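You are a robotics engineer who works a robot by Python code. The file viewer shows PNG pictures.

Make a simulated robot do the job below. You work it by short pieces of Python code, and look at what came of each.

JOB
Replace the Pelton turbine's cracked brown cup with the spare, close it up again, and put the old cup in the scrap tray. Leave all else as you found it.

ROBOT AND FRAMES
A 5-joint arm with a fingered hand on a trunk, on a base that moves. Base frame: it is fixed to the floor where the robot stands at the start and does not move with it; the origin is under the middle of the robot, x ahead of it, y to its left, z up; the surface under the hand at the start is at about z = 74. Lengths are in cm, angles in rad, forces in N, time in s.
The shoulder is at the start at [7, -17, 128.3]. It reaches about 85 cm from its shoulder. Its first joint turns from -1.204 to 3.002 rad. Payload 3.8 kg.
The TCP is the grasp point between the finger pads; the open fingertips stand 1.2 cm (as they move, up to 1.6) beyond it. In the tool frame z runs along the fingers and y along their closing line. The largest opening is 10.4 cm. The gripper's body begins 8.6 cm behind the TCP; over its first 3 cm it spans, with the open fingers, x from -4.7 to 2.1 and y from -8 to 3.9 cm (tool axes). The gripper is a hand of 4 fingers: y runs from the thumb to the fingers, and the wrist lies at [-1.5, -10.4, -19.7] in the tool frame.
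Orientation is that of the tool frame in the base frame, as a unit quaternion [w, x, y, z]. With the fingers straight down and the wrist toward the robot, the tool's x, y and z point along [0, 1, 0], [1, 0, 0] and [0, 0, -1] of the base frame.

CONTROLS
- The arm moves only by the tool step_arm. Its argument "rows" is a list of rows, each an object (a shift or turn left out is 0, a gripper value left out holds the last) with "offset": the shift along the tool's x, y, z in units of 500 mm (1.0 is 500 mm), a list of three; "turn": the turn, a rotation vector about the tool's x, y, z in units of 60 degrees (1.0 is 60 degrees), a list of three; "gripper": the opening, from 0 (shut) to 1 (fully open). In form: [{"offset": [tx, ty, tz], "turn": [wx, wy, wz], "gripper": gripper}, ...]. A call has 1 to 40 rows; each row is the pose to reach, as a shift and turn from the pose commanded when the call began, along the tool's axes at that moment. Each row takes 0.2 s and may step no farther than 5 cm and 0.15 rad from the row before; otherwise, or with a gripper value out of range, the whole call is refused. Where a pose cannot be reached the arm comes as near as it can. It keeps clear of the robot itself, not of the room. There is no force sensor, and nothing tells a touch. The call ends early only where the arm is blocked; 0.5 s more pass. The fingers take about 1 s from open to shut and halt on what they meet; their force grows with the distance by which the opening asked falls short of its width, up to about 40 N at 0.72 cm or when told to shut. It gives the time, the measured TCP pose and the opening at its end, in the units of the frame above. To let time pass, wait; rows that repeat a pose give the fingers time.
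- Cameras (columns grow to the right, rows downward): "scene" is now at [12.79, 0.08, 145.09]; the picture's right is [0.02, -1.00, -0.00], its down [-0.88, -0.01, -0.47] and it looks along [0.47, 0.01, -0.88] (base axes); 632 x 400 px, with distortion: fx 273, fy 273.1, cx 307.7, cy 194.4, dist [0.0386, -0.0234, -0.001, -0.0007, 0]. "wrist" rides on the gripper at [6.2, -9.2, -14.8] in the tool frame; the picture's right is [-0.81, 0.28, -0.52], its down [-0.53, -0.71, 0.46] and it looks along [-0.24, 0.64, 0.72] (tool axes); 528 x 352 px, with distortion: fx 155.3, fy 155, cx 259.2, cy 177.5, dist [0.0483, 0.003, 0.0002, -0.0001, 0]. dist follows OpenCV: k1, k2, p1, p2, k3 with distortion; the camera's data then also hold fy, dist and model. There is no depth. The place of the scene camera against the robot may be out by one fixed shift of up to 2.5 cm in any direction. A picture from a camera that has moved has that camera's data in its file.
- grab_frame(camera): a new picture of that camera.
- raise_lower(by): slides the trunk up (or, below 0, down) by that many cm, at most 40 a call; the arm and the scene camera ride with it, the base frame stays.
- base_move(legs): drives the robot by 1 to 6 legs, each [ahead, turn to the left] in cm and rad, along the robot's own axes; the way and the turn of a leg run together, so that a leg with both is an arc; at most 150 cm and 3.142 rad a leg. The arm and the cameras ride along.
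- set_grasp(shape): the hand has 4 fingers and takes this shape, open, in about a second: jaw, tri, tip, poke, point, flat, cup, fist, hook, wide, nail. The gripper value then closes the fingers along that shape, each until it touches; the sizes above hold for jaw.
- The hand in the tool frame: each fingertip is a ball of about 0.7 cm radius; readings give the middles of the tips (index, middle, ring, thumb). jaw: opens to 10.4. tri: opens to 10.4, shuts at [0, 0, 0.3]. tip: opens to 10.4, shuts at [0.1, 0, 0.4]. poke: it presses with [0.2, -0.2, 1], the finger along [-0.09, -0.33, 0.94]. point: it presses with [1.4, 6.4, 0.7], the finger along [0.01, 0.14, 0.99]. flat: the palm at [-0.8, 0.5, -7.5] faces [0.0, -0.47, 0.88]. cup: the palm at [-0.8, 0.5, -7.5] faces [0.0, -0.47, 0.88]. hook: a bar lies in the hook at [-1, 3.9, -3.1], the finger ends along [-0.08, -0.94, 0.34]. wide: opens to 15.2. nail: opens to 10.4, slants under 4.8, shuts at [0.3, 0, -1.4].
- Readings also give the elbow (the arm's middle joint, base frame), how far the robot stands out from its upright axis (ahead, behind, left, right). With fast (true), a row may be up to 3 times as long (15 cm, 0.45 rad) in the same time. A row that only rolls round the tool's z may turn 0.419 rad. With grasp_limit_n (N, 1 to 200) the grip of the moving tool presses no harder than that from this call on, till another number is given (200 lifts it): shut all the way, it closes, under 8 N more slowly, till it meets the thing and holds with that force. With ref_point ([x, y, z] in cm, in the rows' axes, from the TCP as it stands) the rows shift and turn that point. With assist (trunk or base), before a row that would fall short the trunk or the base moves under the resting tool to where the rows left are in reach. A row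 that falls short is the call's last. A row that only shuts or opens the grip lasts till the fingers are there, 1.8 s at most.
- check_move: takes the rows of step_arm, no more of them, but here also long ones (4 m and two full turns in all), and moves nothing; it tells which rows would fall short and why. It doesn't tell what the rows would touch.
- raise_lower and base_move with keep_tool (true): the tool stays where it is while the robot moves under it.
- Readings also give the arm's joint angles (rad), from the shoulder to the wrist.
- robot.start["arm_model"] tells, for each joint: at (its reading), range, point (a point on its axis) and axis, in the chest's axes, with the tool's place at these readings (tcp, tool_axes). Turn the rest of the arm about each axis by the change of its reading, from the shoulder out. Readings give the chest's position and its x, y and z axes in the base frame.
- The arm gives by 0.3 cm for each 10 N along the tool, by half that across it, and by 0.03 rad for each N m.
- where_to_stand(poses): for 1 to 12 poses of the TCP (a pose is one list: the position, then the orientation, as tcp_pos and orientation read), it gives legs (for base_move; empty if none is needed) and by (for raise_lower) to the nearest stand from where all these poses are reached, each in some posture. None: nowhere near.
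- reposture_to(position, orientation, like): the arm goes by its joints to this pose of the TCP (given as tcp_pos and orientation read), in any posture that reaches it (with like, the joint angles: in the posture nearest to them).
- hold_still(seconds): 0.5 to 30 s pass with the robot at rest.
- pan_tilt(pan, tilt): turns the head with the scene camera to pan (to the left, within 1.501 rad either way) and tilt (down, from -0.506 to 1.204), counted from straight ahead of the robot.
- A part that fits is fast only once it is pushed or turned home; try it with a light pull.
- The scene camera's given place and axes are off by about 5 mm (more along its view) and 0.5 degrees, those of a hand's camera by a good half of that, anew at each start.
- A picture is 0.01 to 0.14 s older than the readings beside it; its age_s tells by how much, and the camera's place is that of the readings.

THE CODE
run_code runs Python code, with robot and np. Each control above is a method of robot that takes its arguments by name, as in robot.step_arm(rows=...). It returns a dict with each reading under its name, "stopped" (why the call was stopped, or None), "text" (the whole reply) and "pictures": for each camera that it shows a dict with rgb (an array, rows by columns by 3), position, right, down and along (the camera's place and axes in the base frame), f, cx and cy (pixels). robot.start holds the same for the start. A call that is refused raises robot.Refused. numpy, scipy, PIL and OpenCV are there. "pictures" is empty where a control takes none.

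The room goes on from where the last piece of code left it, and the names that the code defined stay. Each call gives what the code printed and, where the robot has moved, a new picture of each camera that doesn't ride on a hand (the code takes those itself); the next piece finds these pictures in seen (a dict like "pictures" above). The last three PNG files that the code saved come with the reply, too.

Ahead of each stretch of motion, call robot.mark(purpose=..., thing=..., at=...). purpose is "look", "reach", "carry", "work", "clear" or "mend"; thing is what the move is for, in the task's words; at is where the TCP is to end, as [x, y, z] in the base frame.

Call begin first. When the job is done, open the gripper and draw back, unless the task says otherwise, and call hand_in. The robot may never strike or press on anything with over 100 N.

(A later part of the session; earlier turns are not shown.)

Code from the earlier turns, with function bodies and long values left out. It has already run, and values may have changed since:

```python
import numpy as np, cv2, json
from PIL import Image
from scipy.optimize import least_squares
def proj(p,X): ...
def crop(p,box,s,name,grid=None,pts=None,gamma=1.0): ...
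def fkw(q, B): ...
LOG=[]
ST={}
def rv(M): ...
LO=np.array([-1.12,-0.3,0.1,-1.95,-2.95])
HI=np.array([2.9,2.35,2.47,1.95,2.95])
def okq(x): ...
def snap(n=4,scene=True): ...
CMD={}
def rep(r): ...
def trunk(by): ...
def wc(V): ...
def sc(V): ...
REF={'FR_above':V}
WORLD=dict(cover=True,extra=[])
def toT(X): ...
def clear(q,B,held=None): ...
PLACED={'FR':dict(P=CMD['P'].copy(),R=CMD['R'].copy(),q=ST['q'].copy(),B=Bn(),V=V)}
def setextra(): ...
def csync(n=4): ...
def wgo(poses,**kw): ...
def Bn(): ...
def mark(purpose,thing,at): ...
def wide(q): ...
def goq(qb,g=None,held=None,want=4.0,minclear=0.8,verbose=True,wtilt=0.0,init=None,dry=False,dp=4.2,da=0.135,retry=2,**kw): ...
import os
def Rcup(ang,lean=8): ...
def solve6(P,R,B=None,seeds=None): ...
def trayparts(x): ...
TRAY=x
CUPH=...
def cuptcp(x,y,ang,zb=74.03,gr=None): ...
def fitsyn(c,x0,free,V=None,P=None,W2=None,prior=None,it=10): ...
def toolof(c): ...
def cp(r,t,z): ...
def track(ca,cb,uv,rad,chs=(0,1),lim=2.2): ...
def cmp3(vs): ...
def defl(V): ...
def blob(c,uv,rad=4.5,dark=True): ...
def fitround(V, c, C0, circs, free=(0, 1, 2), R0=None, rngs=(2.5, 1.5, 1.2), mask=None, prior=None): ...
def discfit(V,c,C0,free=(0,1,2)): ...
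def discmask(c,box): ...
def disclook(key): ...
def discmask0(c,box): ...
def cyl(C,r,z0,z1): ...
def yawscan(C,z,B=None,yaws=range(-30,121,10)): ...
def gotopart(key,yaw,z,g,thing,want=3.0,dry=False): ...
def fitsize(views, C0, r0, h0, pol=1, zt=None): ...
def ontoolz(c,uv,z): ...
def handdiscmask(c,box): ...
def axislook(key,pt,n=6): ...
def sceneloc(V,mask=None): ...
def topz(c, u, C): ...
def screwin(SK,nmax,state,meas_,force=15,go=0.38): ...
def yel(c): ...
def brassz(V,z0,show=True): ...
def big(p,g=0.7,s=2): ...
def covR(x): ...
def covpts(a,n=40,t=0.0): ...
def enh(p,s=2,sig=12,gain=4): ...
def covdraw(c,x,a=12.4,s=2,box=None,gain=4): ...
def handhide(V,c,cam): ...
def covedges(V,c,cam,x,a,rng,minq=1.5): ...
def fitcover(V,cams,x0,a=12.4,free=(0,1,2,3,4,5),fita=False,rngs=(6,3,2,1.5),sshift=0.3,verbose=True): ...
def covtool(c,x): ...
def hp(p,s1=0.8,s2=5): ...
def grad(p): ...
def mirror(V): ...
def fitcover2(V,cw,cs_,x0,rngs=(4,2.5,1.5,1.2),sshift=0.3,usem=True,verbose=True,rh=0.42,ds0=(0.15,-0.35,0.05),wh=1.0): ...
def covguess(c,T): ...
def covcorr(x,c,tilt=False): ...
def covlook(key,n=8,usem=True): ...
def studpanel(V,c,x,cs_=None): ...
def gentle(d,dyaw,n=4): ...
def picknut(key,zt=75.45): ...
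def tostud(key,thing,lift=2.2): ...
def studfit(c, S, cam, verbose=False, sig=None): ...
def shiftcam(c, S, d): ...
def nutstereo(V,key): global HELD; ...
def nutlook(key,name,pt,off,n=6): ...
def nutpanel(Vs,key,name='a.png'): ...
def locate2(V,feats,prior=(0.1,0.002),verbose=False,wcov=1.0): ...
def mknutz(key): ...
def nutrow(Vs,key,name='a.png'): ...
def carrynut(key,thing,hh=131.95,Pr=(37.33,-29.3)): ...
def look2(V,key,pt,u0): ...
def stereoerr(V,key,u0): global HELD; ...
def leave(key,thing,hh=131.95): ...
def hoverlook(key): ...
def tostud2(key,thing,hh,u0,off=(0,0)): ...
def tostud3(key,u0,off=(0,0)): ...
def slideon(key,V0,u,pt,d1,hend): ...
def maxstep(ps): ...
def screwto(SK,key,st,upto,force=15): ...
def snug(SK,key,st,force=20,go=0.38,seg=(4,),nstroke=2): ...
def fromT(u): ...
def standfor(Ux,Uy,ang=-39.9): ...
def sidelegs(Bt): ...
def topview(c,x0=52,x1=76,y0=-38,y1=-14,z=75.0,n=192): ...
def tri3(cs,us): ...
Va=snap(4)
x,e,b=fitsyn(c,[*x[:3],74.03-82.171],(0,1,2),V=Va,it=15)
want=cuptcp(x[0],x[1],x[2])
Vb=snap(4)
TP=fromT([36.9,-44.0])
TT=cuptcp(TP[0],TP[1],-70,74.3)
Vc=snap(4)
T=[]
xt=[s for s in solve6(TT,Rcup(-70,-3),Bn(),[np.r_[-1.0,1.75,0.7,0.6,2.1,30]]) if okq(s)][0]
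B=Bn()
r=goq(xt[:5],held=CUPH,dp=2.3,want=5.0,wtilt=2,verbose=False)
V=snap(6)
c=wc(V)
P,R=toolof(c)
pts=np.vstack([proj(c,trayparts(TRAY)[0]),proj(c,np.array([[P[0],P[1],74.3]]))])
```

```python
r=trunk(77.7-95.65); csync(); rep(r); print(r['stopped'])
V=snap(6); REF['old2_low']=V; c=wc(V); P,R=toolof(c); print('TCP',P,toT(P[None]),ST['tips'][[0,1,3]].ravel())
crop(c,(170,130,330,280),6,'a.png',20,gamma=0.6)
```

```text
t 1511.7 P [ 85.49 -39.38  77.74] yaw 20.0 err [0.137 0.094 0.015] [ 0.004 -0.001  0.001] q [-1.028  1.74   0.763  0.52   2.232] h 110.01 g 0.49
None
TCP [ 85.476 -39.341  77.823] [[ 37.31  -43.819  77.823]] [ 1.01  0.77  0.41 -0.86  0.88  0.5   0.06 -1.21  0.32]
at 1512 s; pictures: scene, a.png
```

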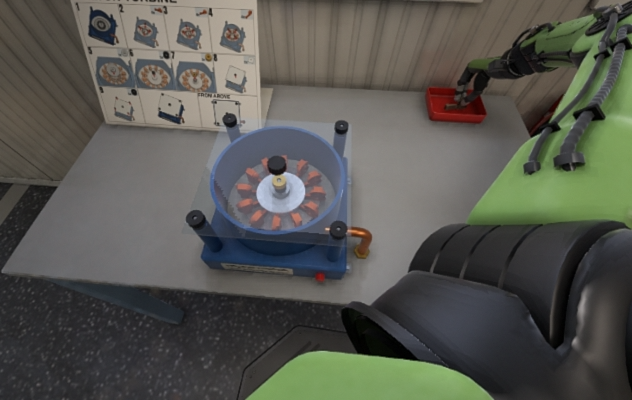

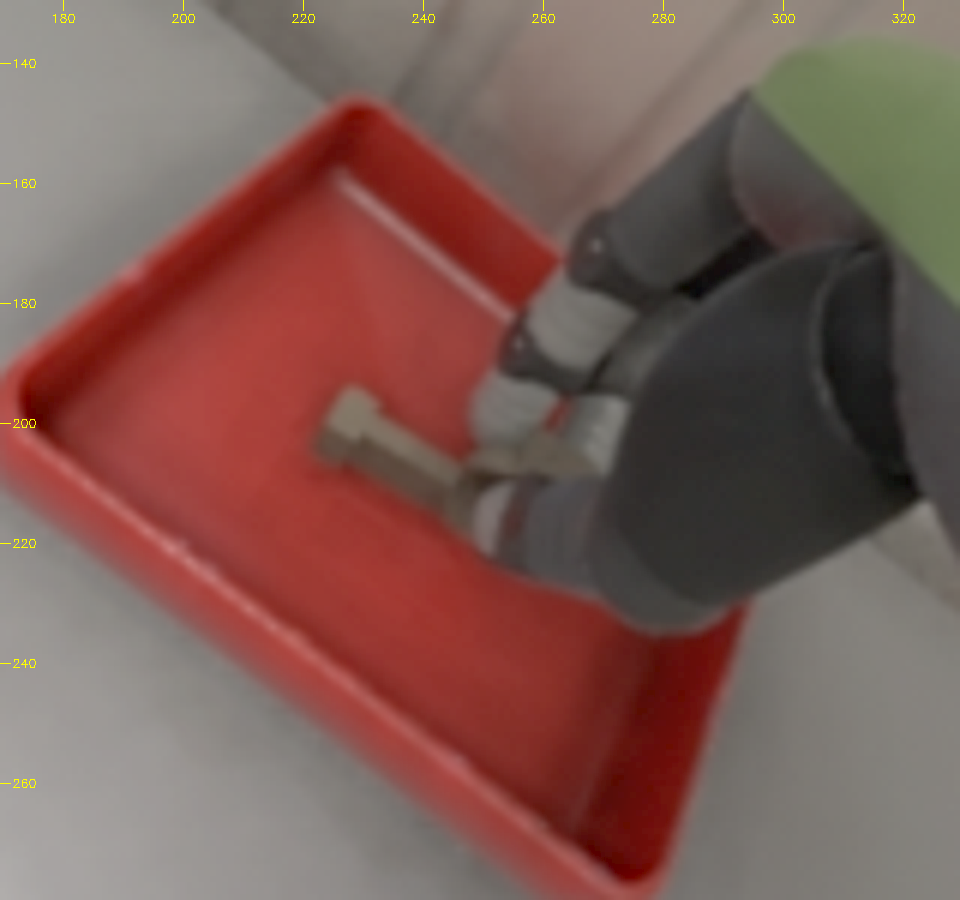

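```python
r=trunk(-0.62); csync(); rep(r); print(ST['tips'][[0,1,3]].ravel())
Va=snap(4,scene=False); REF['old2_set']=Va
mark('clear','old brown cup',CMD['P']+[0,0,10])
r=wgo([(CMD['P'],CMD['R'],0.27)]); rep(r)
Vb=snap(4,scene=False); REF['old2_free']=Vb
r=trunk(10.0); csync(); rep(r)
V=snap(6); REF['old2_clear']=V
T=[]
for W_ in (Va,Vb,V):
    crop(W_['w'],(165,140,305,280),4,'_t.png',20,gamma=0.6); T.append(np.array(Image.open('_t.png')))
os.remove('_t.png'); Image.fromarray(np.hstack(T)).save('a.png')
```

```text
t 1512.4 P [ 85.43 -39.38  77.1 ] yaw 20.0 err [-0.003 -0.024 -0.044] [ 0.003 -0.002 -0.   ] q [-1.028  1.738  0.761  0.522  2.232] h 109.32 g 0.5
[ 1.03  0.67  0.43 -0.86  0.88  0.5   0.06 -1.21  0.32]
t 1513.7 P [ 85.45 -39.43  77.06] yaw 20.0 err [ 0.019 -0.048 -0.097] [ 0.001 -0.001 -0.   ] q [-1.028  1.738  0.764  0.518  2.232] h 109.34 g 2.7
t 1515.4 P [ 85.44 -39.33  86.85] yaw 20.0 err [ 0.009  0.052 -0.307] [ 0.001 -0.001 -0.   ] q [-1.028  1.737  0.768  0.517  2.231] h 119.26 g 2.71
at 1515 s; pictures: scene, a.png
```

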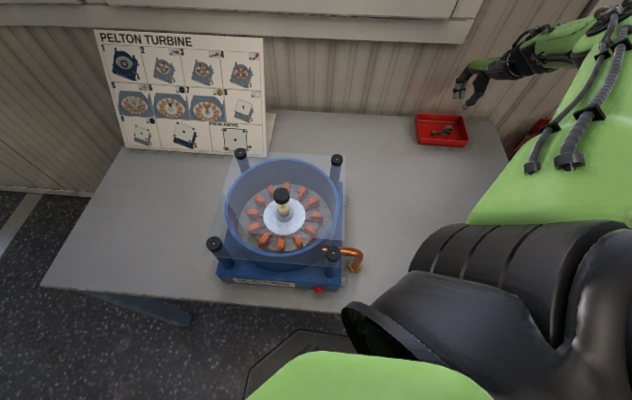

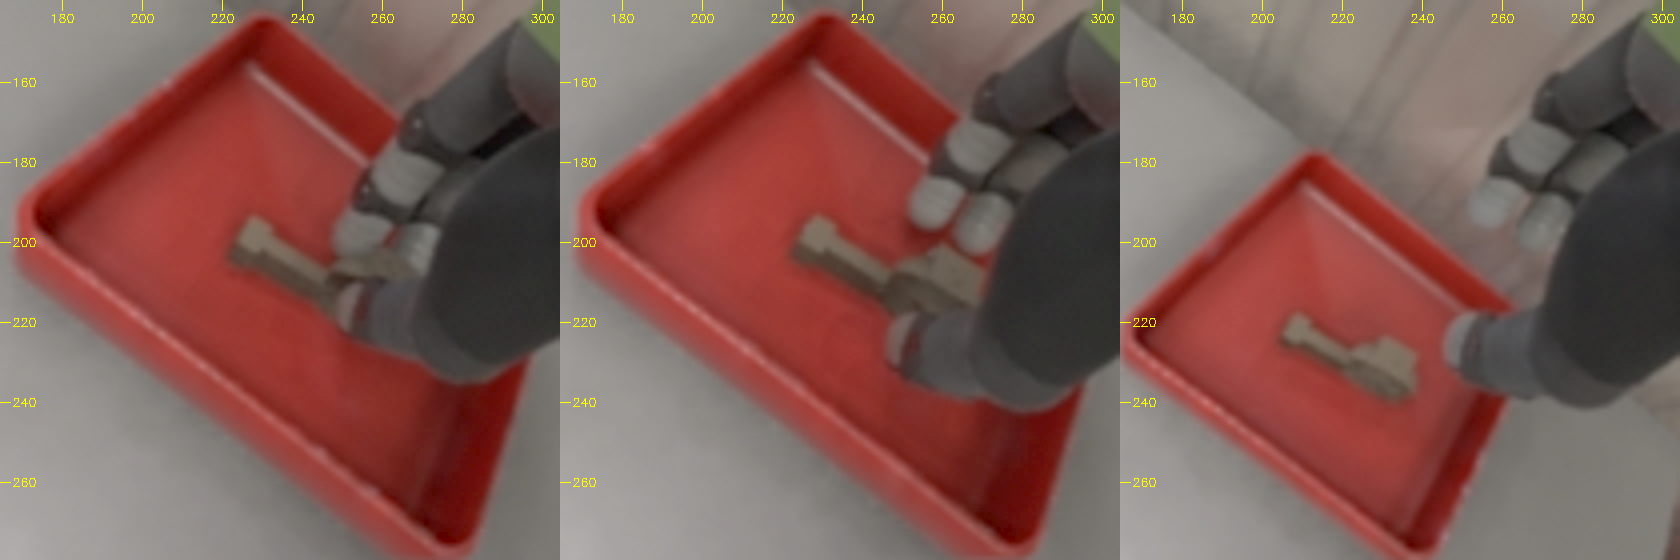

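```python
B=Bn(); q0=ST['q'].copy(); PT=np.array([68,-38,92.])
def f(q):
    P,R=fkw(q,B); return np.r_[(P-PT)*0.5,R[:2,2]*8,(q-q0)*1.5,20*np.maximum(-1.05-q[0],0)]
qb=least_squares(f,q0,bounds=(LO,HI)).x; print(qb,fkw(qb,B)[0],wide(qb))
goq(qb,g=(0.27,1.0),dp=3.0,want=5.0,wtilt=1,dry=True)
k0=robot.start['pictures']['scene']; k1=sc(V)
def topv(c,z,x0=15,x1=100,y0=-65,y1=60,s=6):
    xs=np.arange(x1,x0,-1/s); ys=np.arange(y1,y0,-1/s); XX,YY=np.meshgrid(xs,ys,indexing='ij'); uv=proj(c,np.c_[XX.ravel(),YY.ravel(),np.full(XX.size,z)]).astype(np.float32).reshape(*XX.shape,2)
    return cv2.remap((255*(c['rgb']/255.)**0.7).astype(np.uint8),uv[...,0],uv[...,1],cv2.INTER_CUBIC)
k0c=sc(dict(s=k0,B=np.array([0,0,0,128.3]))) if False else k0
Image.fromarray(np.hstack([topv(k0,74.5),topv(k1,74.5)])).save('a.png')
Image.fromarray(np.hstack([k0['rgb'],k1['rgb'].astype(np.uint8)])).save('b.png')
```

```text
[ 0.307  0.76   0.141 -1.636  2.213] [ 70.486 -36.778  91.841] 27.92894184440007
0 [ 71.5 -16.8  81.4] tilt 1 yaw 50 [-1.02  1.71  0.77  0.49  2.23] clear 6.1 (2)
4 [ 75.  -21.5  81.3] tilt 11 yaw 27 [-0.89  1.39  0.83  0.15  2.2 ] clear 5.5 (2)
8 [ 78.9 -26.7  82.5] tilt 21 yaw -1 [-0.67  1.1   0.84 -0.26  2.17] clear 6.4 (2)
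12 [ 81.1 -31.8  83.9] tilt 24 yaw -32 [-0.41  0.89  0.76 -0.69  2.15] clear 7.6 (2)
16 [ 81.1 -36.   85.6] tilt 22 yaw -61 [-0.12  0.77  0.6  -1.1   2.16] clear 7.3 (12)
20 [ 79.2 -39.5  88.8] tilt 19 yaw -88 [ 0.14  0.74  0.35 -1.44  2.18] clear 1.7 (12)
24 [ 77.1 -41.8  91.8] tilt 19 yaw -105 [ 0.31  0.76  0.14 -1.64  2.21] clear -0.6 (12)
NOT RUN -0.6142744221098013 25
at 1515 s; pictures: a.png, b.png
```

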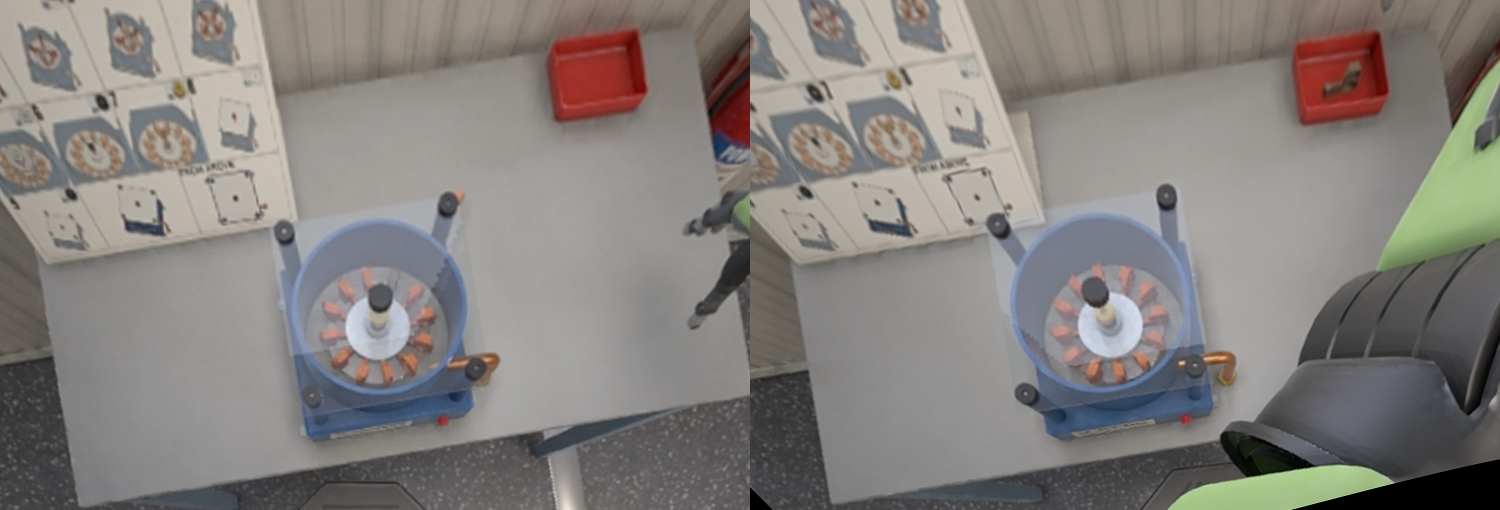

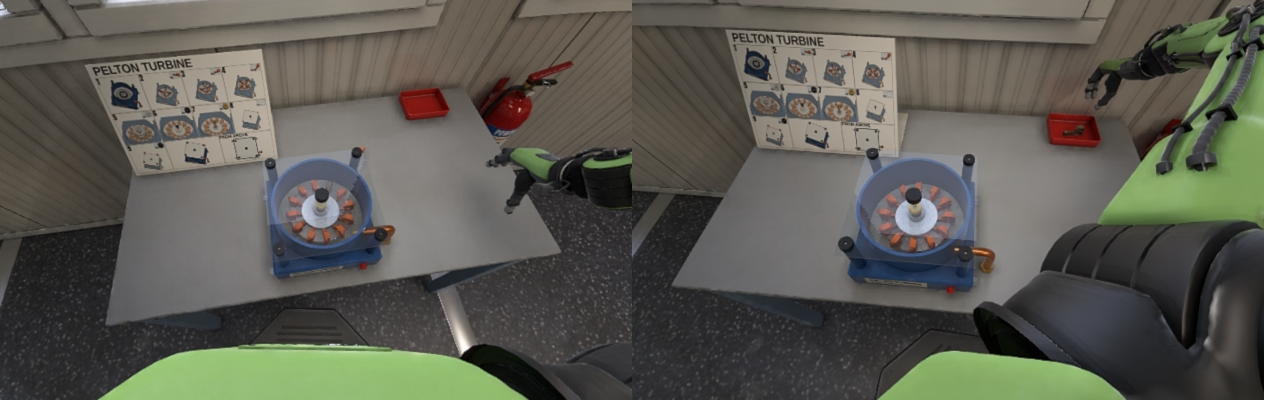

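```python
q0=np.array(robot.start['arm_model']['at'])[[0,1,3,5,6]]
B=Bn(); print('model',fkw(ST['q'],B)[0],'read',ST['P'])
qn=ST['q'].copy(); PT=np.array([68,-38,91.])
def fback(q):
    P,R=fkw(q,B); return np.r_[(P-PT)*0.5,R[:2,2]*8,(q-qn)*1.5,20*np.maximum(-1.03-q[0],0)]
qb=least_squares(fback,qn,bounds=(LO,HI)).x; print(qb,fkw(qb,B)[0],wide(qb))
goq(qb,g=(0.27,1.0),dp=3.0,want=5.0,wtilt=1,dry=True)
```

```text
model [ 85.29  -39.305  87.02 ] read [ 85.44 -39.33  86.85]
[-1.033  1.707  0.638  1.571  1.018] [ 69.799 -38.011  90.137] 22.378633739492173
0 [ 85.  -39.3  87. ] tilt 3 yaw 22 [-1.02  1.73  0.76  0.54  2.2 ] clear 2.2 (5)
4 [ 81.4 -39.   87.5] tilt 4 yaw 45 [-0.99  1.71  0.71  0.83  1.83] clear 4.9 (5)
8 [ 76.7 -38.4  88.5] tilt 5 yaw 73 [-0.99  1.71  0.66  1.16  1.44] clear 9.0 (9)
12 [ 71.1 -38.   89.8] tilt 7 yaw 99 [-1.02  1.71  0.64  1.5   1.09] clear 13.6 (10)
14 [ 69.8 -38.   90.1] tilt 9 yaw 103 [-1.03  1.71  0.64  1.57  1.02] clear 13.7 (11)
NOT RUN 2.1728335884771006 15
at 1515 s; pictures: none, as the robot has not moved
```

```python
PT=np.array([72,-34,88.]); Rn=ST['R'].copy()
def fback(q):
    P,R=fkw(q,B); return np.r_[(P-PT)*[0.5,0.15,0.6],rv(R@Rn.T)*[4,4,7],(q-qn)*1.0,20*np.maximum(-1.03-q[0],0)]
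qb=least_squares(fback,qn,bounds=(LO,HI)).x; print(qb,fkw(qb,B)[0],wide(qb))
goq(qb,g=(0.27,1.0),dp=3.0,want=5.0,dry=True)
```

```text
[-1.031  1.652  0.669  1.137  2.348] [ 73.674 -38.724  87.383] 22.046673695670236
0 [ 84.8 -39.3  87. ] tilt 4 yaw 20 [-1.03  1.73  0.76  0.55  2.24] clear 2.4 (5)
4 [ 77.5 -38.8  86.9] tilt 24 yaw 26 [-1.03  1.68  0.69  0.95  2.31] clear 7.7 (5)
7 [ 73.7 -38.7  87.4] tilt 34 yaw 30 [-1.03  1.65  0.67  1.14  2.35] clear 10.4 (9)
NOT RUN 2.3856844314622476 8
at 1515 s; pictures: none, as the robot has not moved
```

```python
mark('clear','scrap tray',fkw(qb,Bn())[0])
r=goq(qb,g=(0.27,1.0),dp=2.6,want=5.0,verbose=False)
V=snap(10); REF['final']=V; k=sc(V)
crop(k,(195,135,375,305),5,'a.png',20,gamma=0.7)
crop(k,(395,95,485,165),8,'b.png',20,gamma=0.7)
crop(k0,(255,140,405,285),6,'c.png',20,gamma=0.7)
```

```text
t 1517.5 P [ 73.73 -38.62  87.29] yaw 29.8 err [ 0.056  0.104 -0.093] [-0.001 -0.006  0.001] q [-1.031  1.651  0.675  1.127  2.342] h 119.62 g 9.83
at 1517 s; pictures: scene, a.png, b.png, c.png
```

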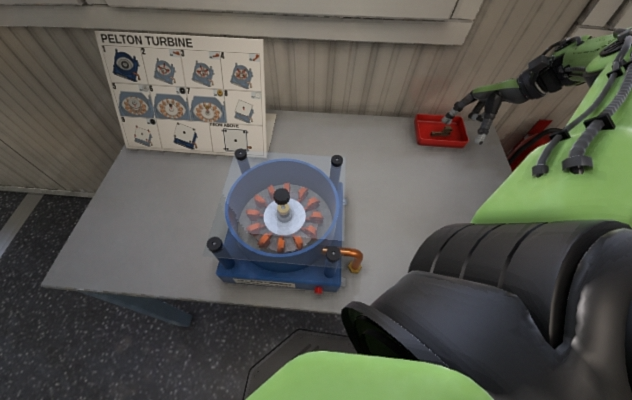

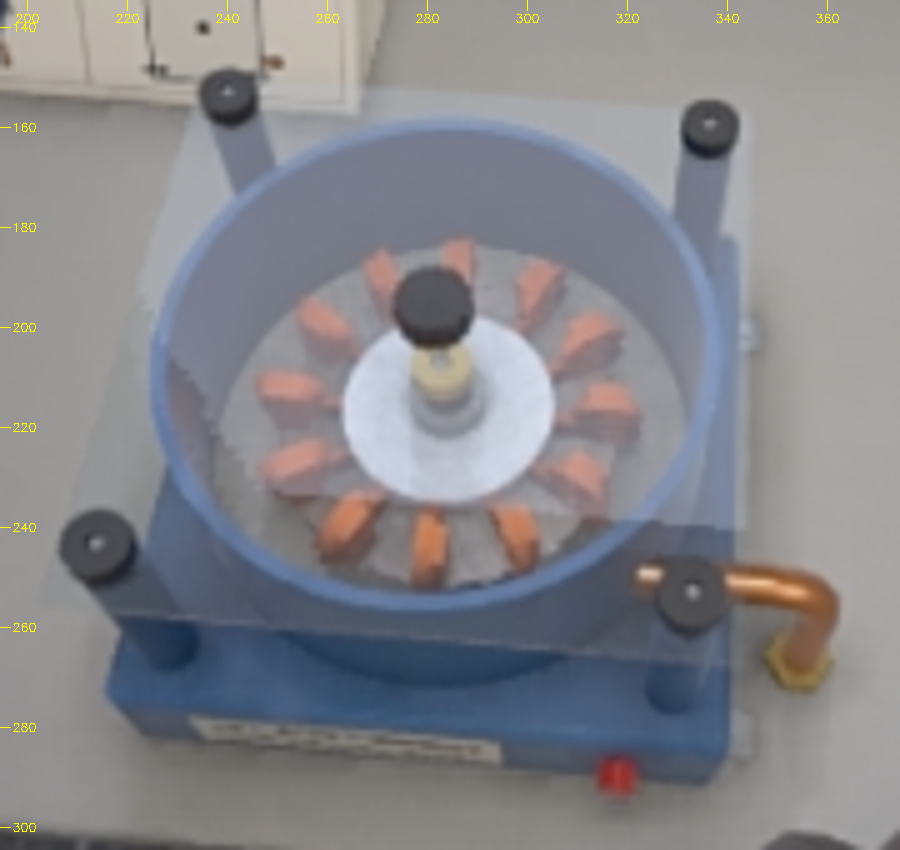

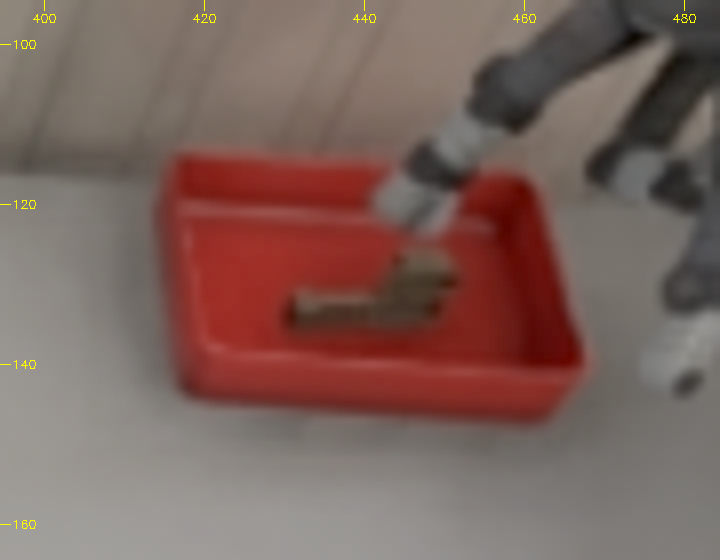

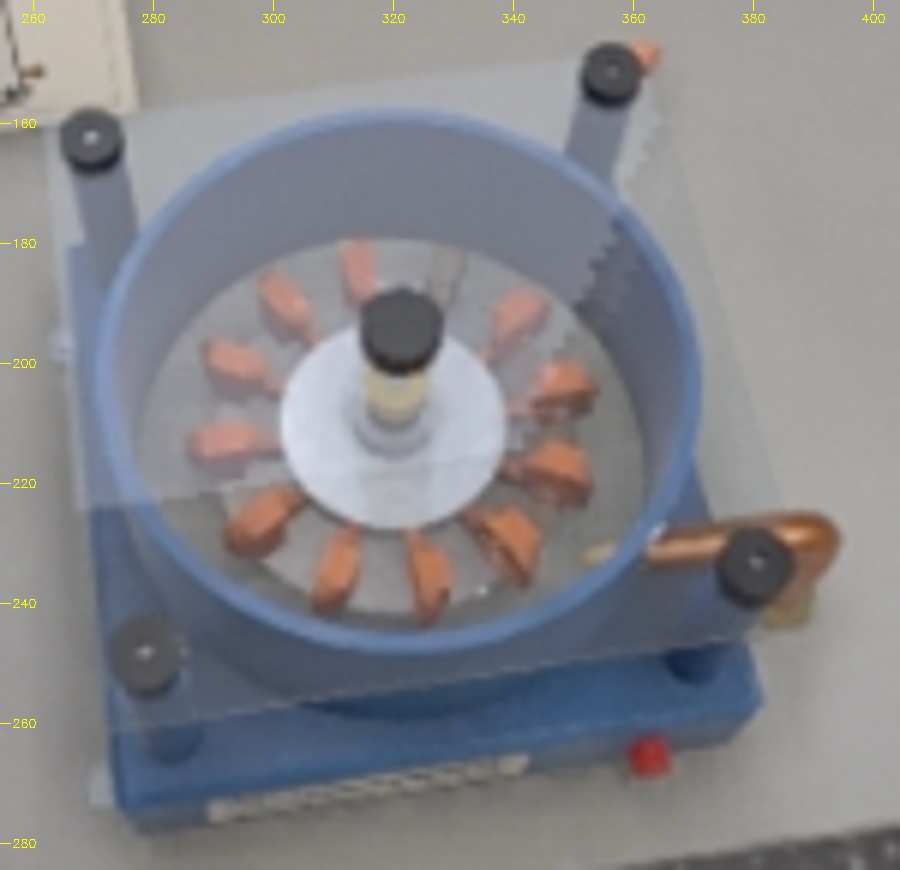

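Request:
hand_in()

```text
Handed in.
```

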